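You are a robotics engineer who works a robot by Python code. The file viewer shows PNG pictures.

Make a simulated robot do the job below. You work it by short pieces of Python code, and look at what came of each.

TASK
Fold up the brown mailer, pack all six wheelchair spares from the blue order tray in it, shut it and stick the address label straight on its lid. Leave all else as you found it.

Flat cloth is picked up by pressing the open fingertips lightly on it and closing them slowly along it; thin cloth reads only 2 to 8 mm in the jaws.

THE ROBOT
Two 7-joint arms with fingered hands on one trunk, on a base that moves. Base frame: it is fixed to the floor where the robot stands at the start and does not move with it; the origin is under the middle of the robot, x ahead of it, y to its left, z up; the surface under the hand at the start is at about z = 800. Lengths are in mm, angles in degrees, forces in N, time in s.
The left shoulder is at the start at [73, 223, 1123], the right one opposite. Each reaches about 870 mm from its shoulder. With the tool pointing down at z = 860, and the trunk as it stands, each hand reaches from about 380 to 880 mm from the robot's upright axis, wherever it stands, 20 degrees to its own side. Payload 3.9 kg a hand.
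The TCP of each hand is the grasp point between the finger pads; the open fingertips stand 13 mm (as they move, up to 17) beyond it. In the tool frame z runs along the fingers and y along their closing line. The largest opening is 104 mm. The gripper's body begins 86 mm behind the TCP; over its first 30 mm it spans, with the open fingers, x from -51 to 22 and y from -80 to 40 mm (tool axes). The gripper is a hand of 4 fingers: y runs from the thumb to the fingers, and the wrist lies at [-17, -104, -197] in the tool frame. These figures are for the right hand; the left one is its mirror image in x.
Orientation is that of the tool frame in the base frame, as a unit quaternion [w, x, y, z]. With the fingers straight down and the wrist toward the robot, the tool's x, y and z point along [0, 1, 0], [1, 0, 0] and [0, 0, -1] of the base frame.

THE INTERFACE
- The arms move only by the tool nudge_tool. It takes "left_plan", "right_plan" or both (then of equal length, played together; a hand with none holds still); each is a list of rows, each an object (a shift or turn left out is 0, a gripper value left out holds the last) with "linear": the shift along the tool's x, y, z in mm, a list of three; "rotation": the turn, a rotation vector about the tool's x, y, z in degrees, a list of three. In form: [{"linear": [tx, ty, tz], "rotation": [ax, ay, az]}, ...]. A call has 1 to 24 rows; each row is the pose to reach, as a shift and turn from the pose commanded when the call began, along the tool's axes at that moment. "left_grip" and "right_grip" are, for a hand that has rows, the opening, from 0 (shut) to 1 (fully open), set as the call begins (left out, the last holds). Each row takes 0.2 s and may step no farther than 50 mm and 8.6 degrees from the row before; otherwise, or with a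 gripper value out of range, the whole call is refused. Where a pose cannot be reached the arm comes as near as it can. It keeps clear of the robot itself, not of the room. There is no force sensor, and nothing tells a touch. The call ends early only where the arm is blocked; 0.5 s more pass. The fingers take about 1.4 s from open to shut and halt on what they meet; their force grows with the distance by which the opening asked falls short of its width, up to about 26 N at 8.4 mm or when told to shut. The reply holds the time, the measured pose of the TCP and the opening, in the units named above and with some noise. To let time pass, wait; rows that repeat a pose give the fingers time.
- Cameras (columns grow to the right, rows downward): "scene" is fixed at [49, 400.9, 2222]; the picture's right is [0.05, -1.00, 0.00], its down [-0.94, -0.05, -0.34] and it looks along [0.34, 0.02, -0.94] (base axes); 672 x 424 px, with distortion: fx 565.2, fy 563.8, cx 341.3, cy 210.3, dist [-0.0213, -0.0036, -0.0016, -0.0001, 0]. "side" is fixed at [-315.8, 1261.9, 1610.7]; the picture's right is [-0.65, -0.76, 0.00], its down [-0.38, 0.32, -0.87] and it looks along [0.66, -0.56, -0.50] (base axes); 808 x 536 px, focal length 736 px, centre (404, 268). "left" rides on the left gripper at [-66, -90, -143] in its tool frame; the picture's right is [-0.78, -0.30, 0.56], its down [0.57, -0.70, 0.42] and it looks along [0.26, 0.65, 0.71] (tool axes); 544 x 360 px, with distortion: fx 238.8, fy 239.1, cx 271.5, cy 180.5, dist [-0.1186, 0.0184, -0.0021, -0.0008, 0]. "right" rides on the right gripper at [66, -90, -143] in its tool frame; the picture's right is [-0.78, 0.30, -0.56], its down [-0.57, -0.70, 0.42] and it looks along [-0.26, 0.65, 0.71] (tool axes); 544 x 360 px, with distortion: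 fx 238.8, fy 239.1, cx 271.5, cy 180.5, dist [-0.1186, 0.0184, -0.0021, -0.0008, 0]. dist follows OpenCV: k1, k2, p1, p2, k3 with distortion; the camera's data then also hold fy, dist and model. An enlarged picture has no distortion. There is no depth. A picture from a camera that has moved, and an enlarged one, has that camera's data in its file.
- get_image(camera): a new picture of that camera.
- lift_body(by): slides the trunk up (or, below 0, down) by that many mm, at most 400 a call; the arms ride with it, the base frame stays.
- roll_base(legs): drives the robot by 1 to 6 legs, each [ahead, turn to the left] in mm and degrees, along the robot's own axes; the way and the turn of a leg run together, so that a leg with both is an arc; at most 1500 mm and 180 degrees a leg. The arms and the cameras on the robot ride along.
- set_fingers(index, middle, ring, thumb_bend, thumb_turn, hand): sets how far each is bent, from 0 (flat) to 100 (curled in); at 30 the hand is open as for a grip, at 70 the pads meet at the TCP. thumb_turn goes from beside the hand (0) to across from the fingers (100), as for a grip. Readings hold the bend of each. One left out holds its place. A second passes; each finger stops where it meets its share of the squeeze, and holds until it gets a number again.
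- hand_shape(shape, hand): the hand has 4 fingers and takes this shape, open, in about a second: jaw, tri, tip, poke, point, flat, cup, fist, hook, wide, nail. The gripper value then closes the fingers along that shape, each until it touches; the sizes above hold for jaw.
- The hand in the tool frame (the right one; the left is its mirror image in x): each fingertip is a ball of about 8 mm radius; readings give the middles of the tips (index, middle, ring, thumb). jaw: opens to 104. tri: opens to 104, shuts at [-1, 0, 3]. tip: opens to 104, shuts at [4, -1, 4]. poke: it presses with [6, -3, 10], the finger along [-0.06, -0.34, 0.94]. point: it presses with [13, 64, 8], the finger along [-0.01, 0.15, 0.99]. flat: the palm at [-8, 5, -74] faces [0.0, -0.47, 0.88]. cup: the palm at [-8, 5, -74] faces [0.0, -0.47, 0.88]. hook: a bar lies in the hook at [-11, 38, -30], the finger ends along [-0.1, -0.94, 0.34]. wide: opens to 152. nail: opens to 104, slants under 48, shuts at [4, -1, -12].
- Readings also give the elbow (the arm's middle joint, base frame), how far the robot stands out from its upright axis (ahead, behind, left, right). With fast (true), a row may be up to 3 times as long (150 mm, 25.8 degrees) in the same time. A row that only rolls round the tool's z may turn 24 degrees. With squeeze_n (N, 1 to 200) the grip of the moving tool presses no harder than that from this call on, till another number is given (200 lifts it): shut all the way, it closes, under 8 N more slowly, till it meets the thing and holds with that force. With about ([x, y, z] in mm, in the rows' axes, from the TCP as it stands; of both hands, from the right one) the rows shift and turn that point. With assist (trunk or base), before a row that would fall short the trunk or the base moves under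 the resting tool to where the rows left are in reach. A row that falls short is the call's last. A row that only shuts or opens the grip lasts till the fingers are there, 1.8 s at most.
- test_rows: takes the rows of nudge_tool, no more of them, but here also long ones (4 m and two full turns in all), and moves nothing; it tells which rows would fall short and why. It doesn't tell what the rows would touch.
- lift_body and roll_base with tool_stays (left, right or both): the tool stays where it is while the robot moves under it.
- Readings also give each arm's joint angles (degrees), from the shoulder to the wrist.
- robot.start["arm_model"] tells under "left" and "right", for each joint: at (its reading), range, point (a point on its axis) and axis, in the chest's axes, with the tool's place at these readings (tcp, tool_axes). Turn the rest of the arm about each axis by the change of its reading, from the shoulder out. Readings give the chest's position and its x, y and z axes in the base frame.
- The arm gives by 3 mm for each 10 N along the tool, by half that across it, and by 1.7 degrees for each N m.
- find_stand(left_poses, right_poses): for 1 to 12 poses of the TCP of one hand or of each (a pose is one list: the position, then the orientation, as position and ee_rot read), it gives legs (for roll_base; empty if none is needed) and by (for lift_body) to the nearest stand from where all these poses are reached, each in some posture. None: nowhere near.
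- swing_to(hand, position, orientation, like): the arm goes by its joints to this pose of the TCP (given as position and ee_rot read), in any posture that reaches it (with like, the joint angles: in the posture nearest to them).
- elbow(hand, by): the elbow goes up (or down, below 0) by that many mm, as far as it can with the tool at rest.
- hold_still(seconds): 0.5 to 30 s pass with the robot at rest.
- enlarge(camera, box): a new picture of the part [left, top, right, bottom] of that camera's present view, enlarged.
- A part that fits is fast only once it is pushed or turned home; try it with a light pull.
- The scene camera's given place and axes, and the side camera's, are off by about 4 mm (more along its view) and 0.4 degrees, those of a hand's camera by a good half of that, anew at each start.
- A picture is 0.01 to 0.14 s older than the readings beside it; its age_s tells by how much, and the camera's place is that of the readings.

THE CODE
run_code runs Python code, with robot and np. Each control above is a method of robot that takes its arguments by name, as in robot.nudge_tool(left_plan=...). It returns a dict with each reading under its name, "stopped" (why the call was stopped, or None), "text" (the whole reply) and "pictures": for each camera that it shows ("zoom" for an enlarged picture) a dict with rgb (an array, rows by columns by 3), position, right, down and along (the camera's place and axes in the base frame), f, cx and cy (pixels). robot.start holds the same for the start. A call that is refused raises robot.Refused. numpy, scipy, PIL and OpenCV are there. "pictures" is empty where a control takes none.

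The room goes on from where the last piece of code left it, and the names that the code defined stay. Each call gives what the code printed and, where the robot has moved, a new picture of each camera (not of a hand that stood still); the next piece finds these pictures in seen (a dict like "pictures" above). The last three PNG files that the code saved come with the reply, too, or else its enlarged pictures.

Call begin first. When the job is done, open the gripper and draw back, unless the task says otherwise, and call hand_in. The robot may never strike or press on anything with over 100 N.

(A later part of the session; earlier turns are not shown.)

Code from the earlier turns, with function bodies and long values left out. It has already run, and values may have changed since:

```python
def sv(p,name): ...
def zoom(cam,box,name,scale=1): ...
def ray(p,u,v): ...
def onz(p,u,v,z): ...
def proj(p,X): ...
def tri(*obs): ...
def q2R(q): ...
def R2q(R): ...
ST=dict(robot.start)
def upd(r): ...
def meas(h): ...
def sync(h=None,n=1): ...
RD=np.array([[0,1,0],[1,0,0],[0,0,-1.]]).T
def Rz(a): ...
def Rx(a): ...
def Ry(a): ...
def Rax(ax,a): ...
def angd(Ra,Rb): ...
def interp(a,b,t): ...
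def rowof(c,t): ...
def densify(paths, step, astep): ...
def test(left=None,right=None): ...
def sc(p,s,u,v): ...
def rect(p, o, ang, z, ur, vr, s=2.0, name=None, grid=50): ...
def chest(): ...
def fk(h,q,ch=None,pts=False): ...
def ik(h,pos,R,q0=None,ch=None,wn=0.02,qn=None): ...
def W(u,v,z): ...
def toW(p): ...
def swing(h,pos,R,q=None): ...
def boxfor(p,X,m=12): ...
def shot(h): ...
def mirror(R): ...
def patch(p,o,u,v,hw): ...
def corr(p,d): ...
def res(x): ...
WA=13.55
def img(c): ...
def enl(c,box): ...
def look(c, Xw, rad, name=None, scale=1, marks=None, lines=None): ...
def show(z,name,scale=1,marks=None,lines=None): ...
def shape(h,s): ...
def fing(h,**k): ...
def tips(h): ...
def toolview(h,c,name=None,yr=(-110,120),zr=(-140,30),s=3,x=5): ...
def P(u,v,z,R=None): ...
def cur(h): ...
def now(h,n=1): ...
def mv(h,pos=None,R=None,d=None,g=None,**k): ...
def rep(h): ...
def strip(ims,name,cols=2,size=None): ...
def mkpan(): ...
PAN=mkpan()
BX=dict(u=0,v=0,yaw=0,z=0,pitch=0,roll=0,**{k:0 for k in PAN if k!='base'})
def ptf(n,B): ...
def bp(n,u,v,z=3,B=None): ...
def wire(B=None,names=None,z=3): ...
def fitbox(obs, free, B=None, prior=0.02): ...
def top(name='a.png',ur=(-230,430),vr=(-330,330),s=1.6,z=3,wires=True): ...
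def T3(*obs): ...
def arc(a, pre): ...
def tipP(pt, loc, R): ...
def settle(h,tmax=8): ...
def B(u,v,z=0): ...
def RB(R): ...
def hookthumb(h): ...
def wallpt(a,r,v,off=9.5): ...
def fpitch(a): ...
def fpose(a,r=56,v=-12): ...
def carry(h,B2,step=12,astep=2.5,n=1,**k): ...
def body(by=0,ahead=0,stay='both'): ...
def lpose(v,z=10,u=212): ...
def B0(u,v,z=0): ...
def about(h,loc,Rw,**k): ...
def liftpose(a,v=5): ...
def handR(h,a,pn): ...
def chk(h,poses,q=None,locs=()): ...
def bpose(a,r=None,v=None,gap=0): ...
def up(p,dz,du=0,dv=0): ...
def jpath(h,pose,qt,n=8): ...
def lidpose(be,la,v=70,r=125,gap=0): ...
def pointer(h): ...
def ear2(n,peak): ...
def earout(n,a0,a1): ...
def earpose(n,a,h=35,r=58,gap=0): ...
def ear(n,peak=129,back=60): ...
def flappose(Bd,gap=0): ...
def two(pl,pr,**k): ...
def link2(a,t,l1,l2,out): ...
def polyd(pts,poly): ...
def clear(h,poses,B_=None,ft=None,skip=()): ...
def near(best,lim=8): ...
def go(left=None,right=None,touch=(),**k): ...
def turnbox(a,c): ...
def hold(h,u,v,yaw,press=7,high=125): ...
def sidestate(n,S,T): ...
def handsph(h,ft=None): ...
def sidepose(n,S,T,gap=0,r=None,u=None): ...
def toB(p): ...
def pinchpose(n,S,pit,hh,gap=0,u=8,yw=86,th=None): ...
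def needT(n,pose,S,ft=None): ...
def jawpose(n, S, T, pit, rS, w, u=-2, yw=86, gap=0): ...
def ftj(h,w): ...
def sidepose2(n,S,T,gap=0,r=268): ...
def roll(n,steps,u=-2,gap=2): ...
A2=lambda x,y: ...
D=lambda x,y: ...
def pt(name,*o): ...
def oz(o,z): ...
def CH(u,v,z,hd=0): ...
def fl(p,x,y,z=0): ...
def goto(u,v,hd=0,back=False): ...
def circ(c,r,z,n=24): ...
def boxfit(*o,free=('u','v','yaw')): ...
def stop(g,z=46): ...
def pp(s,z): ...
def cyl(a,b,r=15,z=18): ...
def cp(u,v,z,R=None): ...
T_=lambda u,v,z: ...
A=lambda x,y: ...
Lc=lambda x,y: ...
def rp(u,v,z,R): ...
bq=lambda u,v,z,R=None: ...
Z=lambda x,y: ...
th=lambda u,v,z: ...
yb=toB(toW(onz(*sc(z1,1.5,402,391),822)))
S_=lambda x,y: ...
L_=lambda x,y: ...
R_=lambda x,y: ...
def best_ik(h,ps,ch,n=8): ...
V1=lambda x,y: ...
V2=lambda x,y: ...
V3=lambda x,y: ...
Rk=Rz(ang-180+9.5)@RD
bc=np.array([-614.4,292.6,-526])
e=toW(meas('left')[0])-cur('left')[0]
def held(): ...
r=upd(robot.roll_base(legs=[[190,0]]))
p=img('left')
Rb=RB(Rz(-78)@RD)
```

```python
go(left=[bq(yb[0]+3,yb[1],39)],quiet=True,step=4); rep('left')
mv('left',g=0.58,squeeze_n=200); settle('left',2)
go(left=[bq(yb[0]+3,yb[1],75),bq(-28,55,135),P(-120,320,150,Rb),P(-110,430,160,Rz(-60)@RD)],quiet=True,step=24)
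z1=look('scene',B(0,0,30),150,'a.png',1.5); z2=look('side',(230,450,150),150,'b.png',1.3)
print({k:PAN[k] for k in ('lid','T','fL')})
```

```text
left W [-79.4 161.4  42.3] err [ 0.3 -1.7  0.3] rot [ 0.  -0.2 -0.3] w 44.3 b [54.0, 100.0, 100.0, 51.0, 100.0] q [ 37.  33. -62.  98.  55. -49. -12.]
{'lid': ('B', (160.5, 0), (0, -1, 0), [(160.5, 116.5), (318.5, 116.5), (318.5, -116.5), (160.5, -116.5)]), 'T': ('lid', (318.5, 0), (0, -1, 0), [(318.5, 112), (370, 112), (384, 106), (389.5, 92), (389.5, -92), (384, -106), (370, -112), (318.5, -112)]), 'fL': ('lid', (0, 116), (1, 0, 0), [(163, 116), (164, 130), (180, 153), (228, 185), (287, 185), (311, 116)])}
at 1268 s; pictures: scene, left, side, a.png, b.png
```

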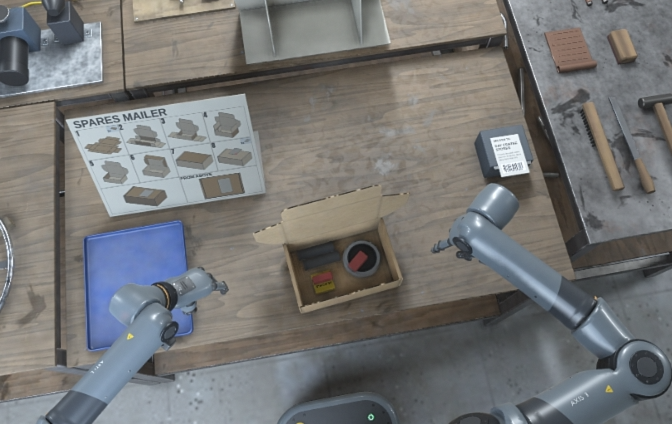

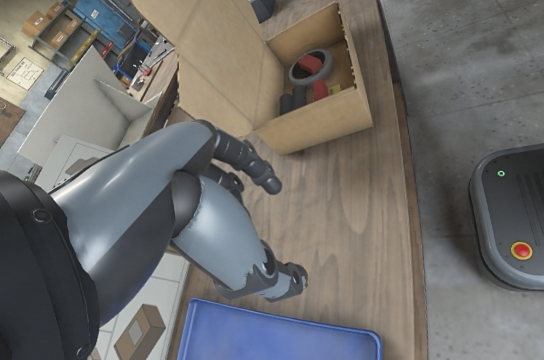

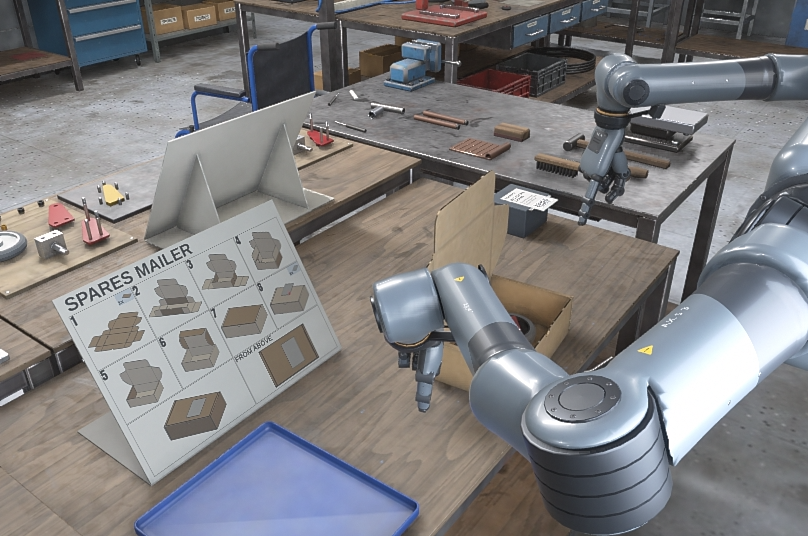

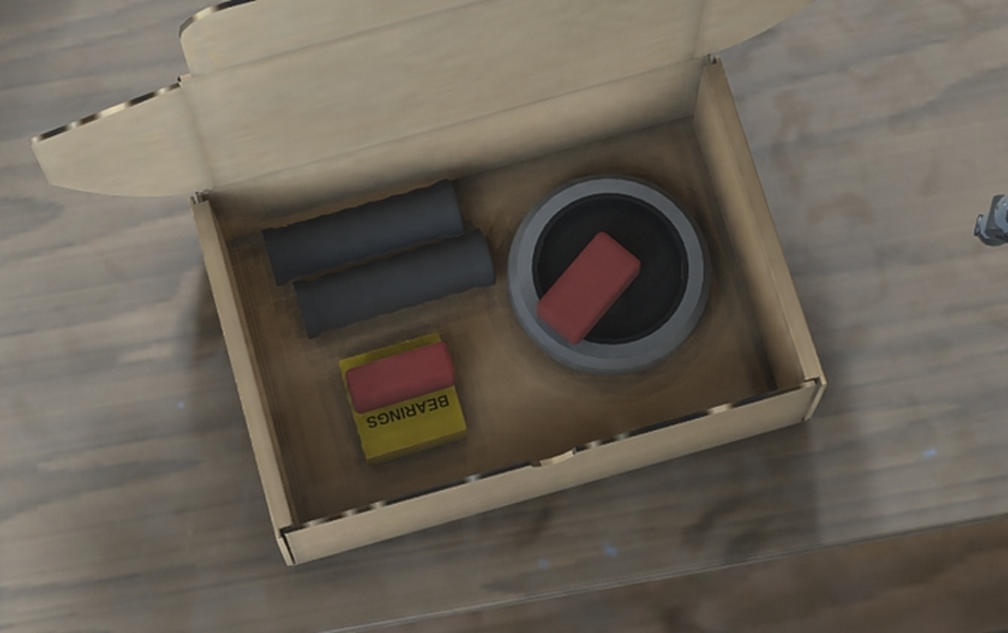

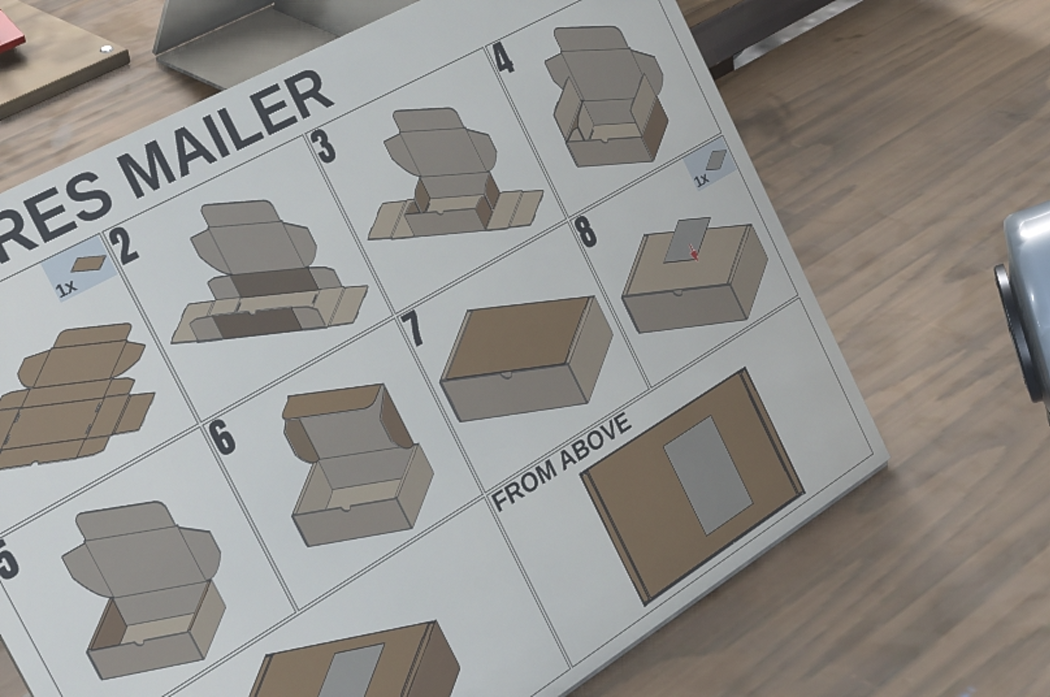

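```python
shape('left','jaw'); mv('left',g=0.0); settle('left',2)
Rt=Rz(-10)@Ry(-5)@RD; tl=np.array(ST['left_fingertips'][1]); tp=lambda u,z: tipP((u,636,z),tl,Rt)
go(left=[P(-150,560,120,Rz(-30)@RD),tp(-178,50),tp(-176,13)],quiet=True,step=25); go(left=[tp(-156.5,13)],quiet=True,step=4); print(tips('left')[1])
go(left=[tp(-172,16),tp(-170,80),P(-110,450,170,Rz(-45)@RD)],quiet=True,step=25)
zs=enl('scene',[60,205,230,365]); show(zs,'a.png',1.5,lines=[[np.array(x) for x in [(148.9,501.9,16.4),(-142.9,506.9,15.8),(-137.2,760.5,15),(153.3,753.9,17.6),(148.9,501.9,16.4)]]])
def flappose(n,th,gap=0,r=54,hh=97,ax=None,w=60):
    s=1 if n=='L' else -1; h='left' if s>0 else 'right'; b=dict(BX,**{'f'+n:th})
    pt=bp('f'+n,160.5+hh,s*(116+r),-8-gap,b)
    a=np.interp(th,[0,45,90,135],[58,50,32,5]) if ax is None else ax
    R=handR(h,Rz(-s*a)@[1,0,0],Rz(-s*a)@[0,-s,0])
    return tipP(pt,[s*11,w,4],RB(R))
def holdtop(h,v,lid=None,dz=0,pit=0,r=16):
    b=dict(BX) if lid is None else dict(BX,lid=lid)
    return tipP(bp('T',318.5+r,v,1.5,b)+[0,0,dz],[0,0,3],RB(Ry(pit)@RD))
for n,h,h2,s in (('L','left','right',1),('R','right','left',-1)):
    for th in (0,30,60,90,115,135):
        ps=flappose(n,th); c=clear(h,[ps],B_=dict(BX,**{'f'+n:th}),ft=ftj(h,60))
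        if n=='L': print(th,toB(toW(ps[0])).round(),{k:v[:2] for k,v in c.items() if v[0]<20})
    print(h2,{k:v[:2] for k,v in clear(h2,[holdtop(h2,s*50)],ft=ftj(h2,25)).items() if v[0]<20})
for st in [(-520,0,520),(-520,0,600),(-560,0,560),(-480,0,560)]:
    c=B(st[0],st[1],st[2]); ch=CH(c[0],c[1],c[2],BX['yaw']); out=[]; q=[10,35,-25,95,70,-65,-55]
    for ps in [flappose('L',t) for t in (0,45,90,135)]:
        q,e,a=ik('left',ps[0],ps[1],q,ch=ch); out.append((round(e),q.round().tolist()))
    q,e,a=ik('left',*holdtop('left',-50),[10,55,-25,95,40,-65,25],ch=ch); out.append((round(e),q.round().tolist())); print(st,out)
```

```text
[-157.3  635.3   12.4]
0 [ 37. 192. 189.] {'fL': (-1.1, 'index')}
30 [  7. 184. 189.] {'fL': (-0.2, 'indextip')}
60 [-18. 159. 189.] {'fL': (-0.1, 'indextip')}
90 [-30. 121. 190.] {'fL': (-0.0, 'indextip')}
115 [-26.  82. 190.] {'fL': (-0.0, 'middletip')}
135 [-13.  53. 189.] {'fL': (-0.0, 'middletip')}
right {'lid': (19.8, 'indextip'), 'T': (15.5, 'ringtip')}
left {'lid': (19.8, 'indextip'), 'T': (15.5, 'ringtip')}
(-520, 0, 520) [(0, [17.0, 27.0, 3.0, 65.0, 117.0, -79.0, -4.0]), (0, [1.0, 25.0, 4.0, 87.0, 115.0, -67.0, 0.0]), (0, [-16.0, 17.0, -2.0, 109.0, 103.0, -42.0, 4.0]), (0, [-18.0, 19.0, -24.0, 116.0, 116.0, 7.0, -16.0]), (0, [46.0, 12.0, -48.0, 92.0, 11.0, -91.0, 60.0])]
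(-520, 0, 600) [(0, [32.0, 22.0, 11.0, 29.0, 107.0, -89.0, -24.0]), (0, [7.0, 16.0, 11.0, 68.0, 107.0, -77.0, -12.0]), (0, [-12.0, 3.0, 8.0, 92.0, 100.0, -56.0, -10.0]), (0, [-23.0, -20.0, 1.0, 99.0, 96.0, -32.0, -27.0]), (0, [39.0, 10.0, -50.0, 85.0, 5.0, -81.0, 61.0])]
(-560, 0, 560) [(0, [41.0, 22.0, 16.0, 23.0, 100.0, -90.0, -22.0]), (0, [13.0, 13.0, 16.0, 69.0, 100.0, -79.0, -5.0]), (0, [-6.0, -2.0, 12.0, 95.0, 90.0, -59.0, -1.0]), (0, [-19.0, -20.0, -1.0, 103.0, 82.0, -27.0, -12.0]), (0, [47.0, 9.0, -48.0, 80.0, 11.0, -81.0, 58.0])]
(-480, 0, 560) [(0, [12.0, 26.0, 3.0, 66.0, 117.0, -80.0, -9.0]), (0, [-4.0, 24.0, 4.0, 87.0, 117.0, -69.0, -6.0]), (0, [-21.0, 14.0, -1.0, 107.0, 109.0, -46.0, -6.0]), (0, [-33.0, -6.0, -12.0, 113.0, 101.0, -20.0, -22.0]), (0, [38.0, 12.0, -51.0, 98.0, 5.0, -91.0, 62.0])]
at 1285 s; pictures: scene, left, side, a.png
```

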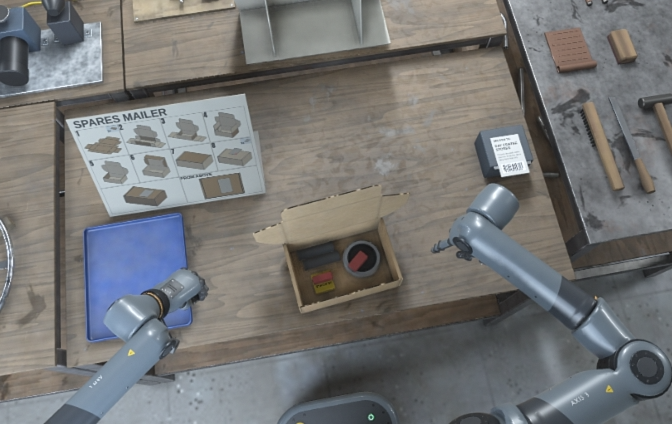

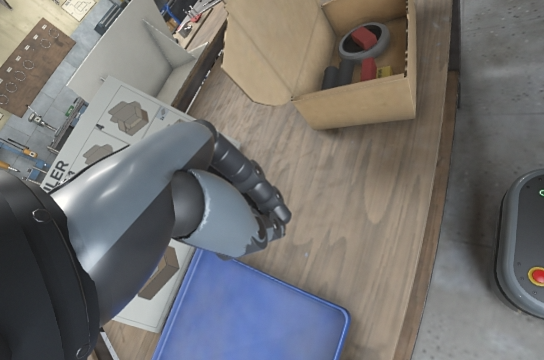

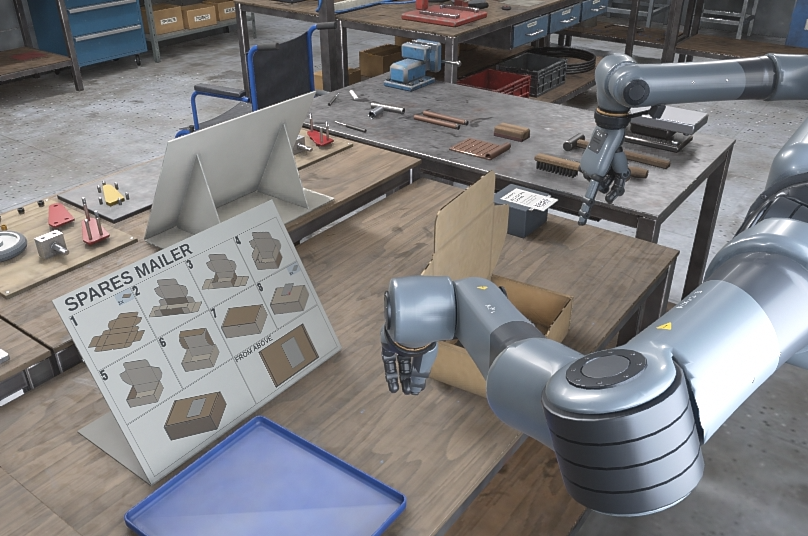

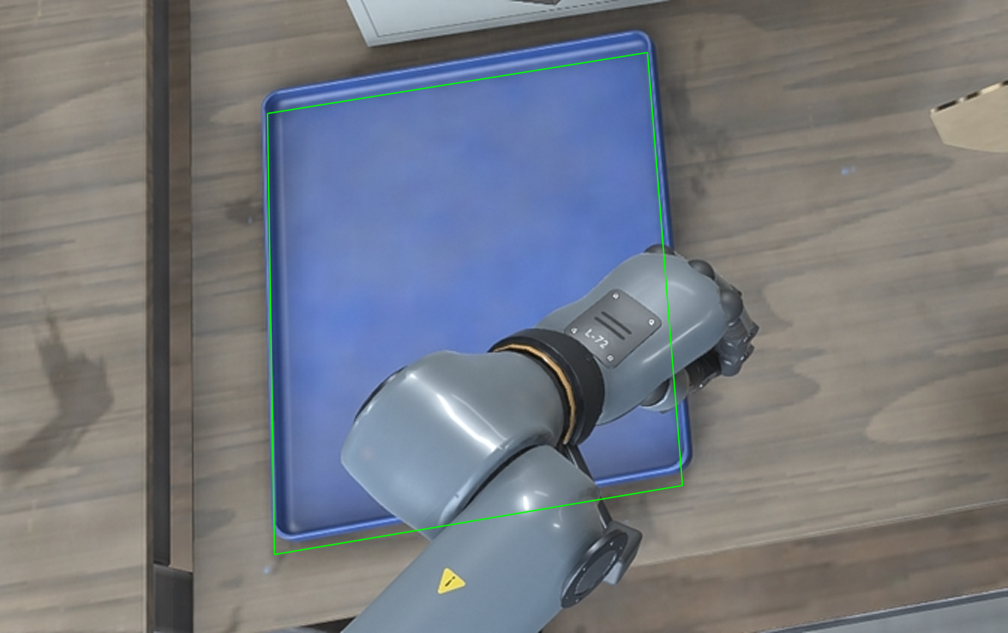

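```python
Rt=Rz(1.2)@RD
mv('left',g=0.5); go(left=[P(-140,560,120,Rz(-20)@RD),P(-141,626,60,Rt)],quiet=True,step=28); e=toW(meas('left')[0])-cur('left')[0]
mv('left',(-141-e[0],626,17.5),step=8); rep('left'); mv('left',g=0.08,squeeze_n=6); settle('left',2); rep('left')
mv('left',g=0.4,squeeze_n=200); settle('left',1); mv('left',d=(0,0,70)); mv('left',(-110,400,190),Rz(-45)@RD)
zs=enl('scene',[60,205,230,365]); show(zs,'a.png',1.5,lines=[[np.array(x) for x in [(148.9,501.9,16.4),(-142.9,506.9,15.8),(-137.2,760.5,15),(153.3,753.9,17.6),(148.9,501.9,16.4)]]])
```

```text
left W [-141.8  625.1   16.9] err [-0.9 -0.9 -0.6] rot [ 0.1 -0.3  0. ] w 50.5 b [50.0, 50.0, 50.0, 51.0, 100.0] q [-20.  72. -23. 109.  22. -28.  51.]
left W [-142.3  625.4   16.2] err [-1.4 -0.6 -1.3] rot [-0.  -0.2 -0. ] w 9.9 b [67.0, 67.0, 67.0, 67.0, 100.0] q [-20.  72. -23. 109.  22. -28.  51.]
at 1302 s; pictures: scene, left, side, a.png
```

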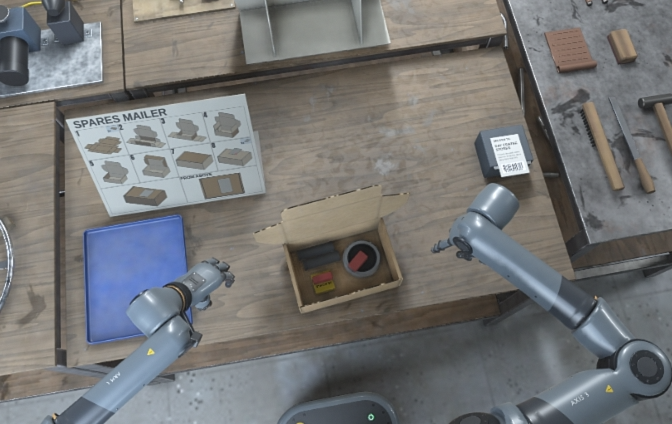

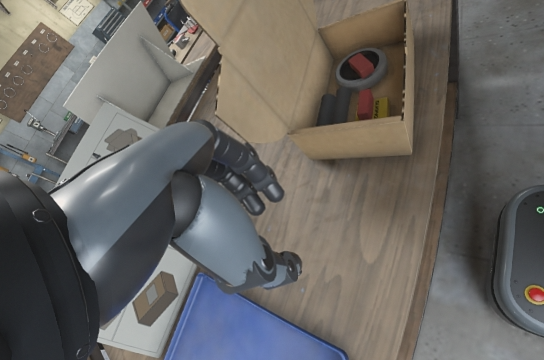

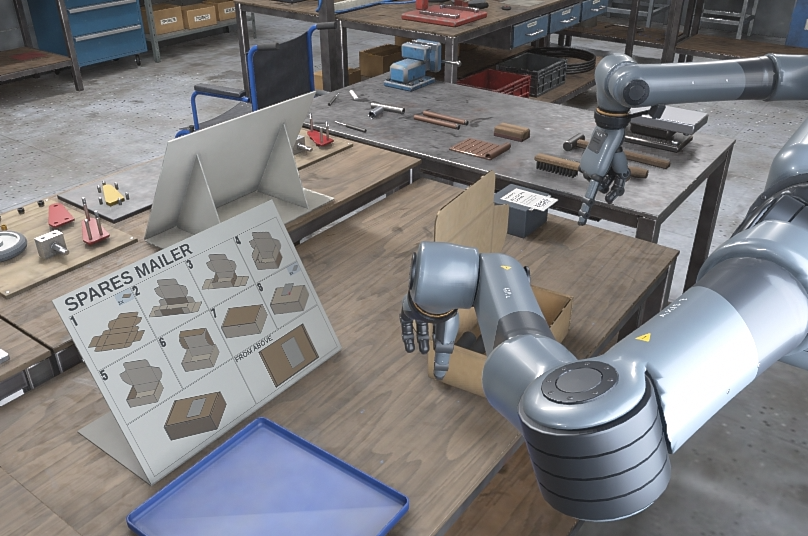

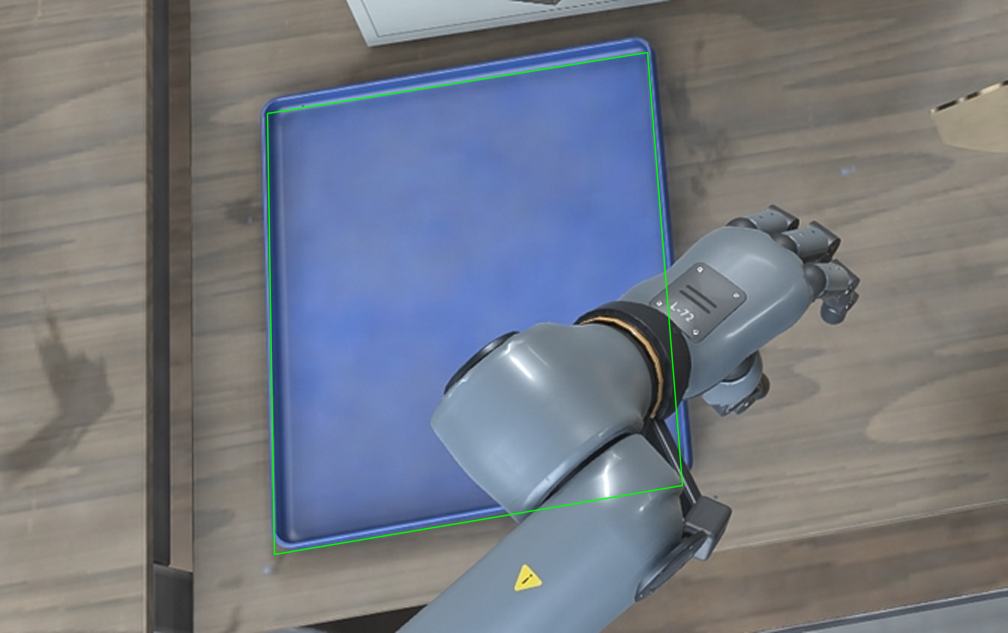

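```python
shape('right','jaw'); mv('right',(-110,-110,205),Rz(45)@RD,g=0.45)
body(by=180,stay=None); c=B(-510,0,0); goto(c[0],c[1],BX['yaw']); rep('left'); rep('right')
pL=img('left'); show(pL,'a.png',2,lines=wire(names=['F','SL','SR','lid','T','fL','fR'])); pR=img('right'); show(pR,'b.png',2,lines=wire(names=['F','SL','SR','lid','T','fL','fR']))
```

```text
None
chest [-584.5  198.6  659.3] [array([  0.3,  -0.8, 177.9]), array([  0.2,  -2.9, 179.8])]
None
chest [-568.9   68.9  659.6] 0.9499999999999993
left W [-100.9  282.   366.9] err [0. 0. 0.] rot [0. 0. 0.] w 42.6 b [54.0, 54.0, 54.0, 53.0, 100.0] q [ 18.  85. -37. 134.  65. -43.  13.]
right W [ -86.8 -230.6  385.5] err [0. 0. 0.] rot [0. 0. 0.] w 46.7 b [52.0, 52.0, 51.0, 53.0, 100.0] q [ -1.  96. -14. 126.  96. -39. -16.]
at 1317 s; pictures: scene, right, left, side, a.png, b.png
```

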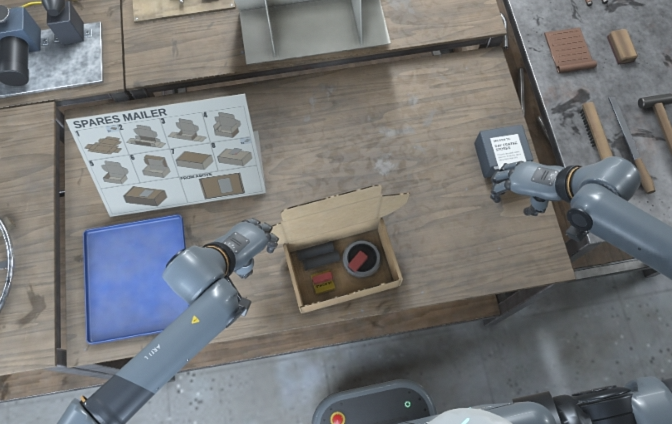

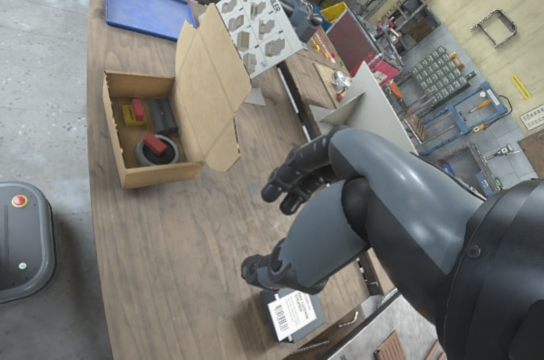

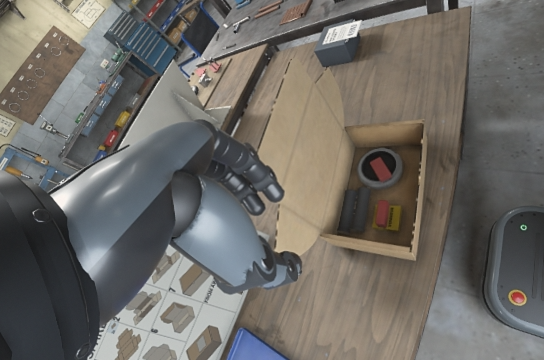

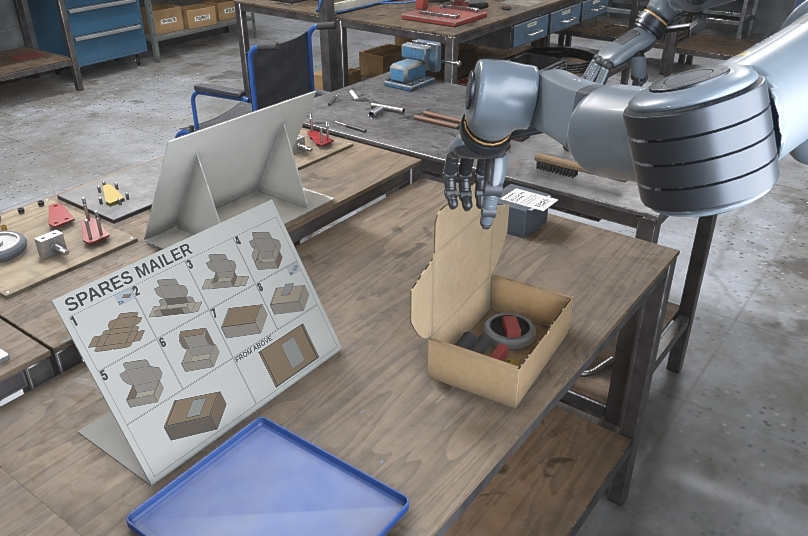

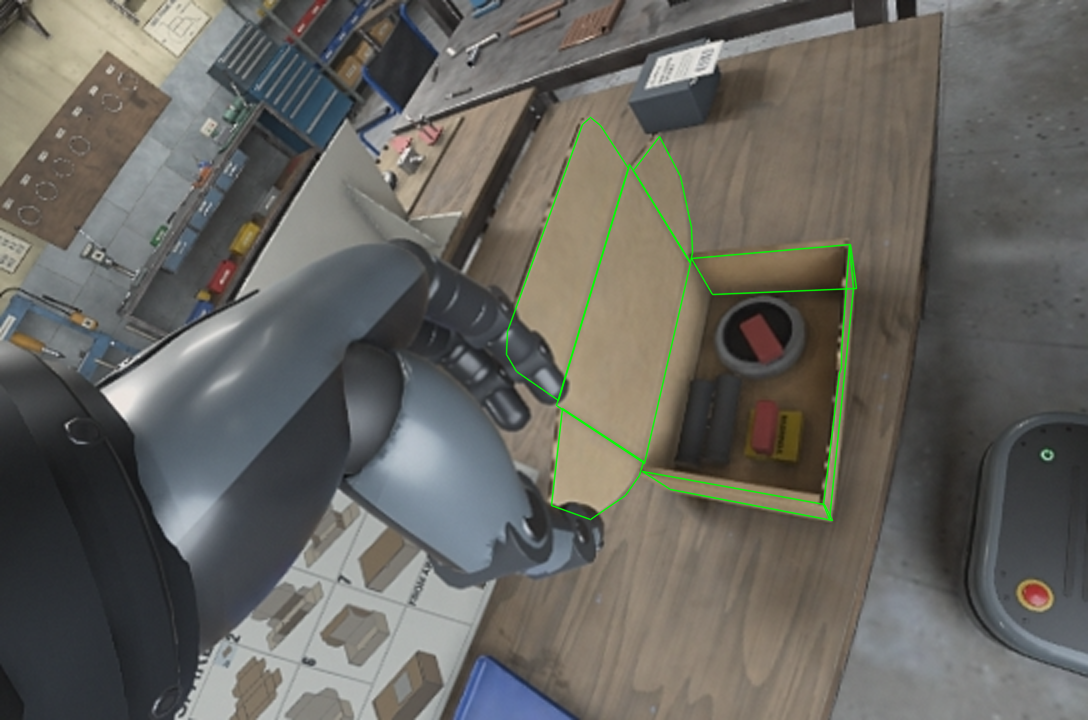

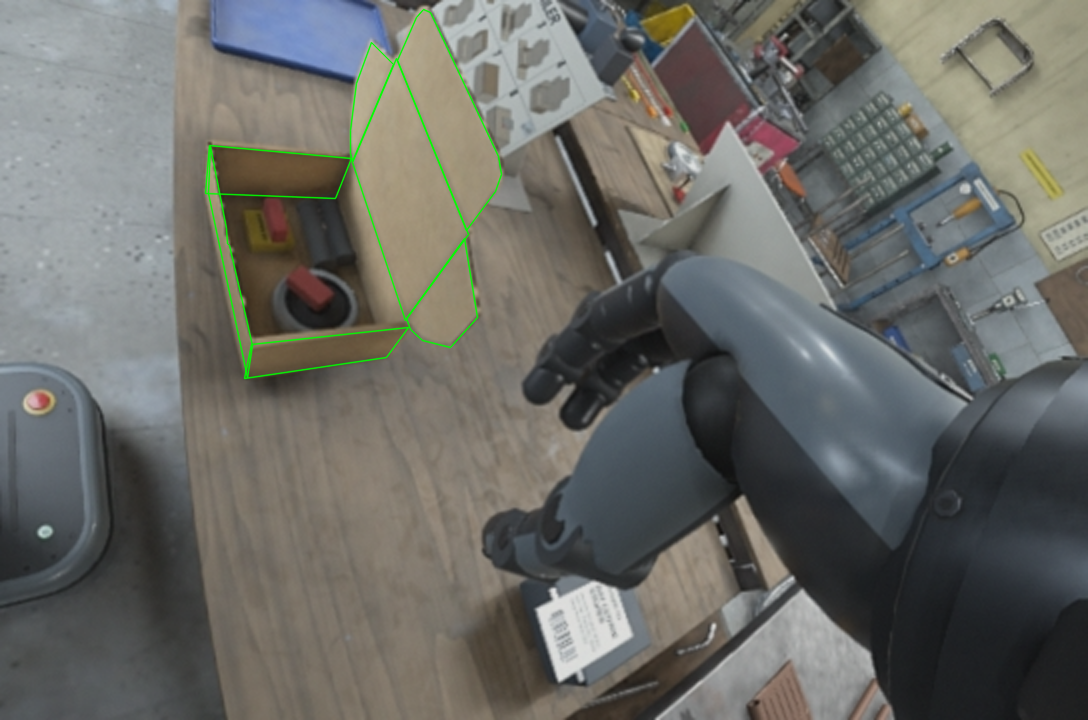

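```python
r=upd(robot.roll_base(legs=[[0,3.7]])); upd(robot.hold_still(seconds=.5)); sync(); print(ST['robot x, y, heading'][2]-WA)
mv('left',(-80,420,360),Rz(-45)@RD); body(by=-130,stay=None)
ht=holdtop('right',45)
path=[P(-60,-150,350,RB(Rz(25)@RD)),up(ht,100,0,-80),up(ht,95),ht]
chk('right',path); print(test(right=path)['text'][:200])
go(right=path[:3],quiet=True); go(right=path[3:],quiet=True,step=15); rep('right')
mv('right',g=0,squeeze_n=22,touch='all'); settle('right',2); rep('right')
z2=look('side',B(50,50,200),200,'b.png',1.3,lines=wire(names=['lid','T','fL','fR']))
```

```text
4.949999999999999
None
chest [-570.5   68.5  530.7] [array([   1.3,   -3.4, -128.7]), array([  -0.8,    3.9, -129.9])]
[  5. 100.  -8. 137.  77. -48.  30.] e0/0 wr [-142. -216.  547.] el [-422. -429.  578.] cam [-171. -137.  493.] []
[ 58.  41. -52. 114.  38. -94.  71.] e0/0 wr [-85.  56. 555.] el [-213. -251.  442.] cam [-78. 140. 501.] []
[ 65.  28. -58. 103.  36. -94.  75.] e0/0 wr [-85. 136. 550.] el [-192. -182.  447.] cam [-78. 220. 496.] []
[ 58.  28. -65.  99.  28. -85.  78.] e0/0 wr [-85. 136. 455.] el [-209. -188.  410.] cam [-78. 220. 401.] []
every row is in reach
right fingertips at the last pose, as now bent (base frame): [[500.0, 503.0, 1054.0], [506.0, 483.0, 1054.0], [514.0, 463.0, 1057.0], [443.0, 474.0, 1055.0]]
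right W [ 17.1 159.4 257.7] err [-0.2 -2.  -0.3] rot [ 0.1 -0.2  0.1] w 46.7 b [52.0, 52.0, 51.0, 53.0, 100.0] q [ 59.  29. -67. 100.  29. -85.  79.]
right W [ 16.6 159.9 257.3] err [-0.7 -1.6 -0.7] rot [-0.  -0.2  0.1] w 0.3 b [71.0, 70.0, 70.0, 70.0, 100.0] q [ 59.  29. -67. 100.  29. -84.  79.]
at 1331 s; pictures: scene, right, left, side, b.png
```

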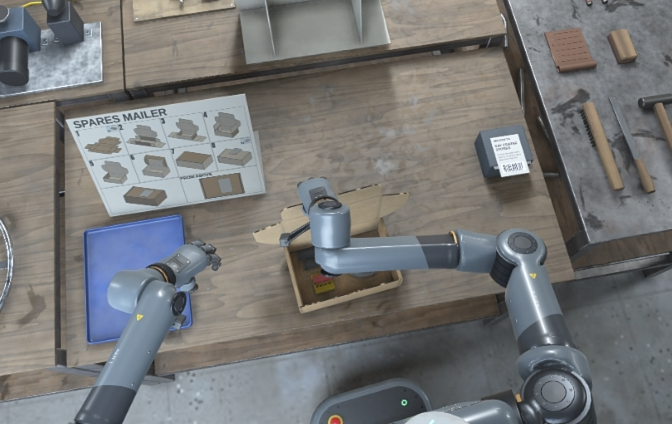

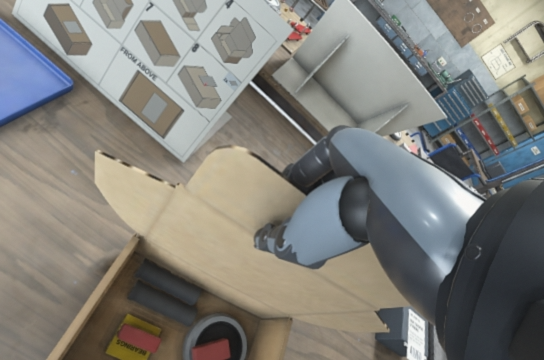

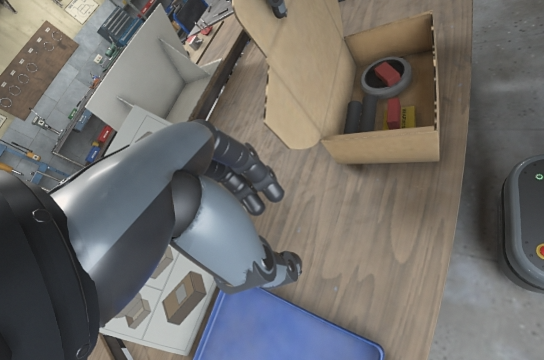

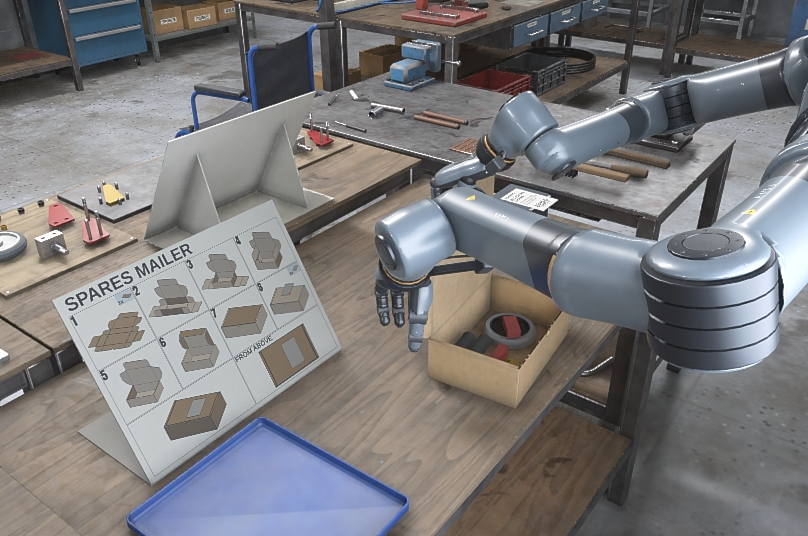

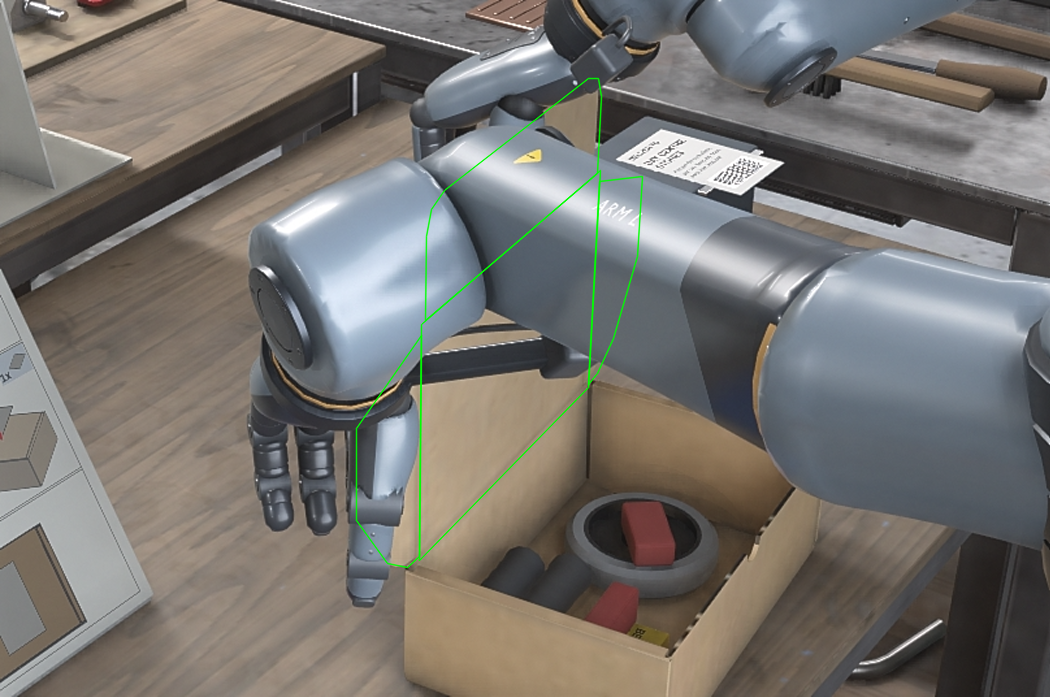

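```python
st=flappose('L',0,gap=12)
path=[up(st,20,-40,110),up(st,0,-5,60),st]
chk('left',path); print(test(left=path+[flappose('L',t) for t in (0,30,60,90,115,135)])['text'][:200])
go(left=path,lg=1.0,quiet=True); rep('left'); print(ST['left_fingertips'])
pR=img('right'); show(pR,'a.png',2,lines=wire(names=['SL','lid','fL']))
go(left=[flappose('L',t) for t in (0,10,20,30,45,60,75,90)],touch=('fL',),step=9,astep=4,quiet=True); rep('left'); rep('right')
BX['fL']=90
pR=img('right'); show(pR,'b.png',2,lines=wire(names=['SL','lid','fL'])); z1=look('scene',B(0,40,100),190,'c.png',1.3,lines=wire(names=['F','SL','SR','lid','fL']))
```

```text
[ 20.  46. -10.  52. 140. -86. -14.] e0/0 wr [-128.  630.  192.] el [-414.  503.  351.] cam [-126.  575.  275.] []
[ 26.  40. -13.  47. 137. -82. -16.] e0/0 wr [-93. 580. 172.] el [-382.  476.  342.] cam [-91. 525. 255.] []
[ 22.  38. -16.  60. 137. -73. -13.] e0/0 wr [-88. 520. 172.] el [-399.  470.  326.] cam [-86. 465. 255.] []
every row is in reach
left fingertips at the last pose, as now bent (base frame): [[399.0, 484.0, 998.0], [399.0, 484.0, 978.0], [395.0, 486.0, 957.0], [363.0, 437.0, 989.0]]
Traceback (most recent call last):
  File "code179", line 4, in <module>
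    go(left=path,lg=1.0,quiet=True); rep('left'); print(ST['left_fingertips'])
    ~~^^^^^^^^^^^^^^^^^^^^^^^^^^^^^
  File "code90", line 54, in go
    if bad: raise RuntimeError('%s would touch %s of %d'%(h,bad,len(d)))
            ^^^^^^^^^^^^^^^^^^^^^^^^^^^^^^^^^^^^^^^^^^^^^^^^^^^^^^^^^^^^
RuntimeError: left would touch {'fL': (-5.1, 'middle', 40)} of 41
at 1331 s; pictures: scene, side
```

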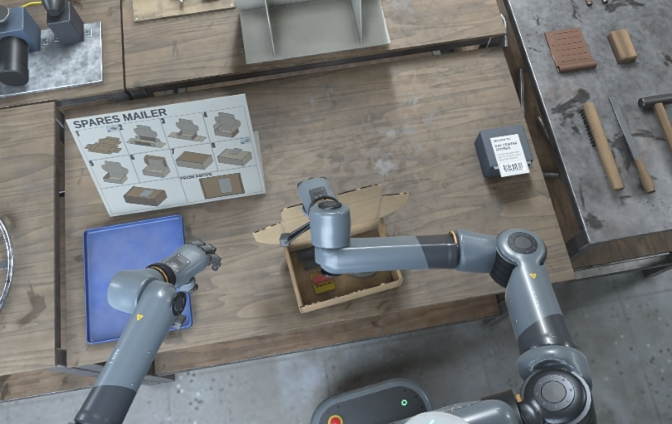

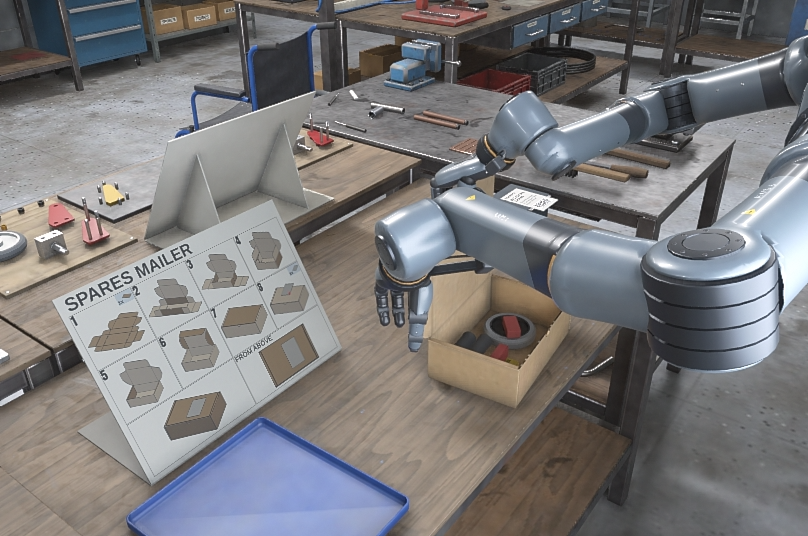

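```python
mv('left',g=1.0); settle('left',2)
path=[up(st,20,-50,90),up(st,0,-5,50),st]
go(left=path,quiet=True); rep('left'); print(ST['left_fingertips'])
pR=img('right'); show(pR,'a.png',2,lines=wire(names=['SL','lid','fL']))
go(left=[flappose('L',t) for t in (0,10,20,30,45,60,75,90)],touch=('fL',),step=9,astep=4,quiet=True); rep('left'); rep('right')
BX['fL']=90
pR=img('right'); show(pR,'b.png',2,lines=wire(names=['SL','lid','fL'])); z1=look('scene',B(0,40,100),190,'c.png',1.3,lines=wire(names=['F','SL','SR','lid','fL']))
```

```text
left W [-30.2 303.6 191.2] err [-0.3 -1.4  2.4] rot [0.1 0.2 0.1] w 97.1 b [30.0, 30.0, 30.0, 35.0, 97.0] q [ 20.  37. -13.  62. 134. -73. -11.]
[[-12.2, 57.7, 2.9], [11.3, 59.7, 4.0], [35.3, 60.0, 0.9], [-1.2, -60.0, 1.2]]
left W [-103.2  227.2  189.3] err [-0.  -0.2 -0.2] rot [0.3 0.2 0.1] w 96.9 b [30.0, 30.0, 30.0, 35.0, 97.0] q [-13.  38. -14. 107. 134. -28. -13.]
right W [ 16.6 159.3 257.4] err [-0.7 -2.1 -0.6] rot [-0.1 -0.1  0.4] w 0.3 b [71.0, 70.0, 71.0, 70.0, 100.0] q [ 59.  29. -67. 100.  29. -84.  78.]
at 1349 s; pictures: scene, left, side, a.png, b.png, c.png
```

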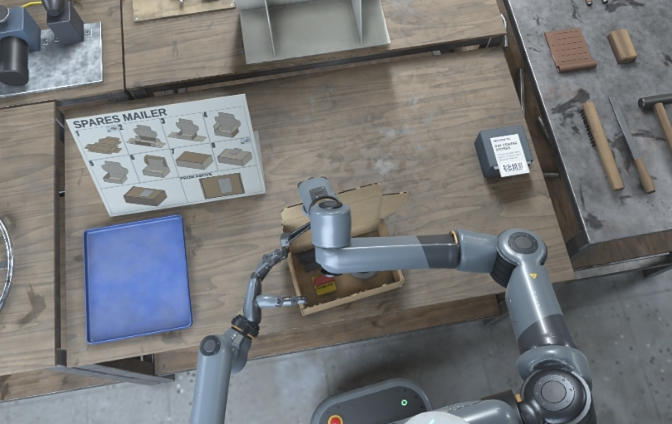

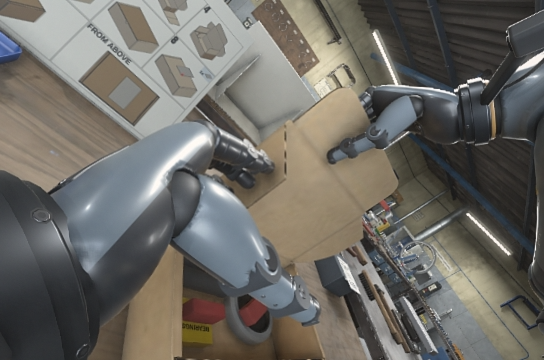

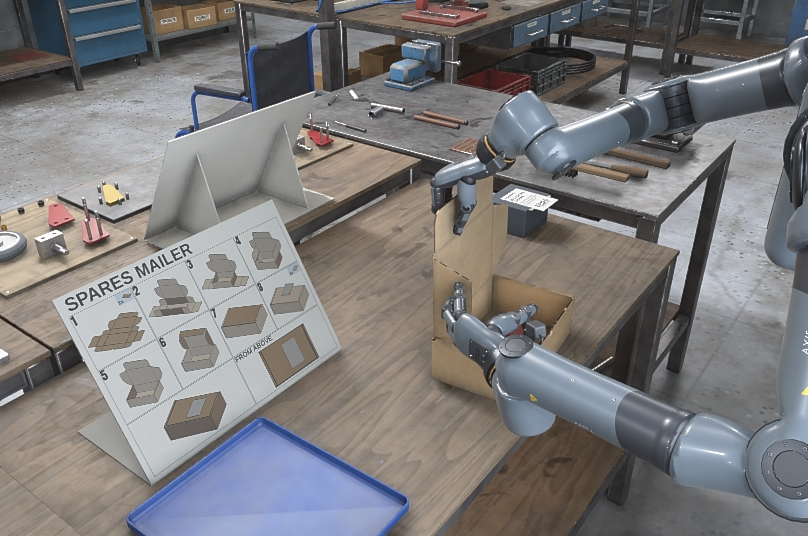

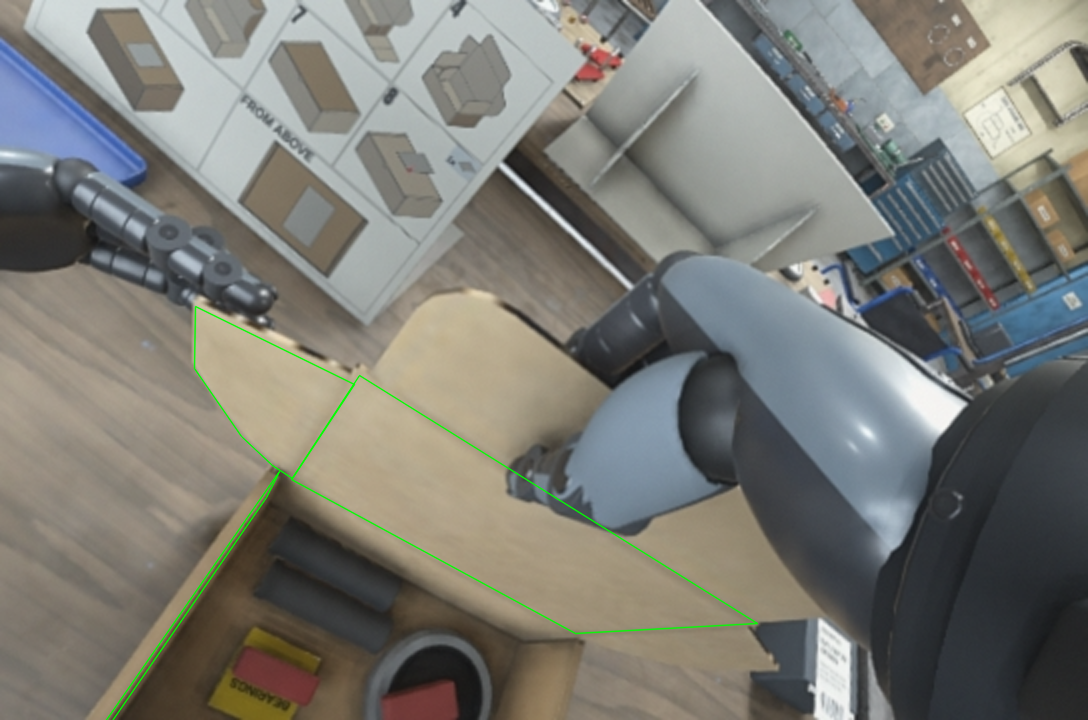

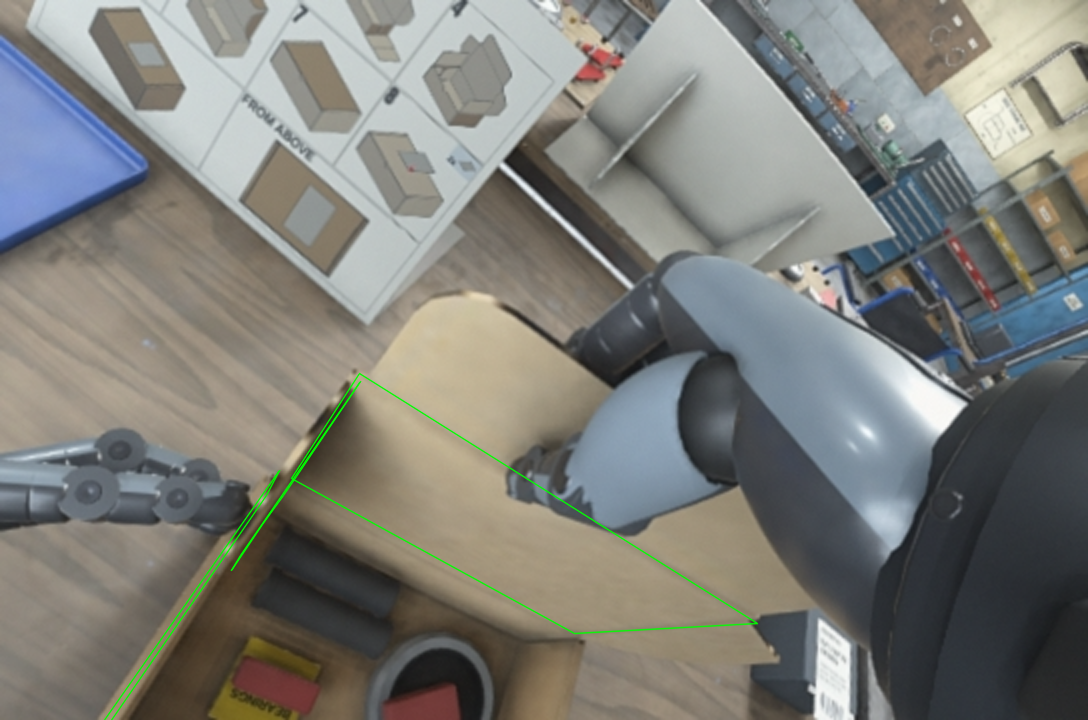

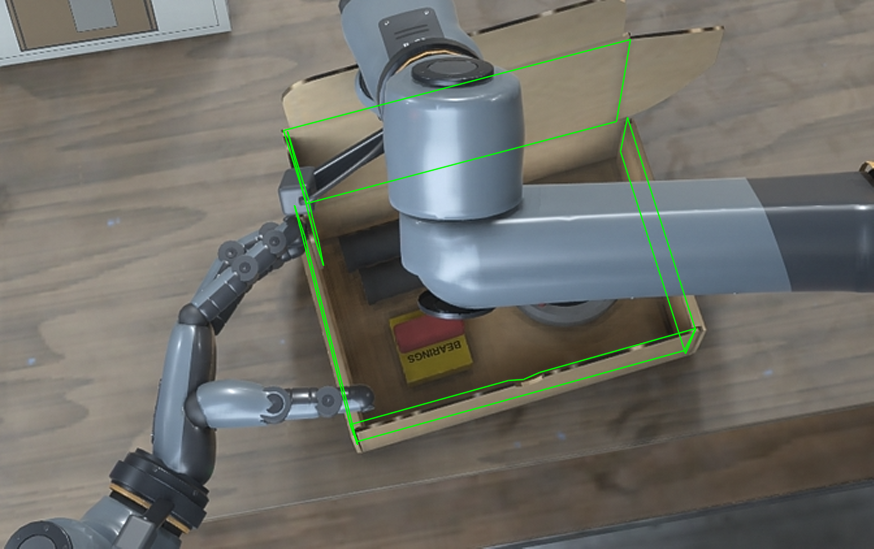

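```python
go(left=[flappose('L',t) for t in (100,110,120,128,136)],touch=('fL',),step=9,astep=4,quiet=True); rep('left'); rep('right')
BX['fL']=136
pA=img('right'); show(pA,'a.png',2,lines=wire(names=['SL','lid','fL']))
go(left=[flappose('L',t) for t in (120,105,90)]+[flappose('L',85,gap=12)],touch=('fL',),step=12,astep=5,quiet=True)
BX['fL']=93
pB=img('right'); show(pB,'b.png',2,lines=wire(names=['SL','lid','fL'])); z1=look('scene',B(0,40,100),190,'c.png',1.3,lines=wire(names=['F','SL','SR','lid','fL']))
```

```text
left W [-80.6 161.4 189.2] err [-1.3  0.6 -0.2] rot [0.4 0.2 0.3] w 96.8 b [30.0, 30.0, 30.0, 35.0, 97.0] q [-22.  14. -21. 115. 122.   0. -27.]
right W [ 17.1 158.6 256.1] err [-0.2 -2.9 -1.9] rot [-0.1 -0.1  0.4] w 0.3 b [71.0, 70.0, 71.0, 70.0, 100.0] q [ 59.  29. -67. 100.  29. -84.  78.]
at 1357 s; pictures: scene, left, side, a.png, b.png, c.png
```

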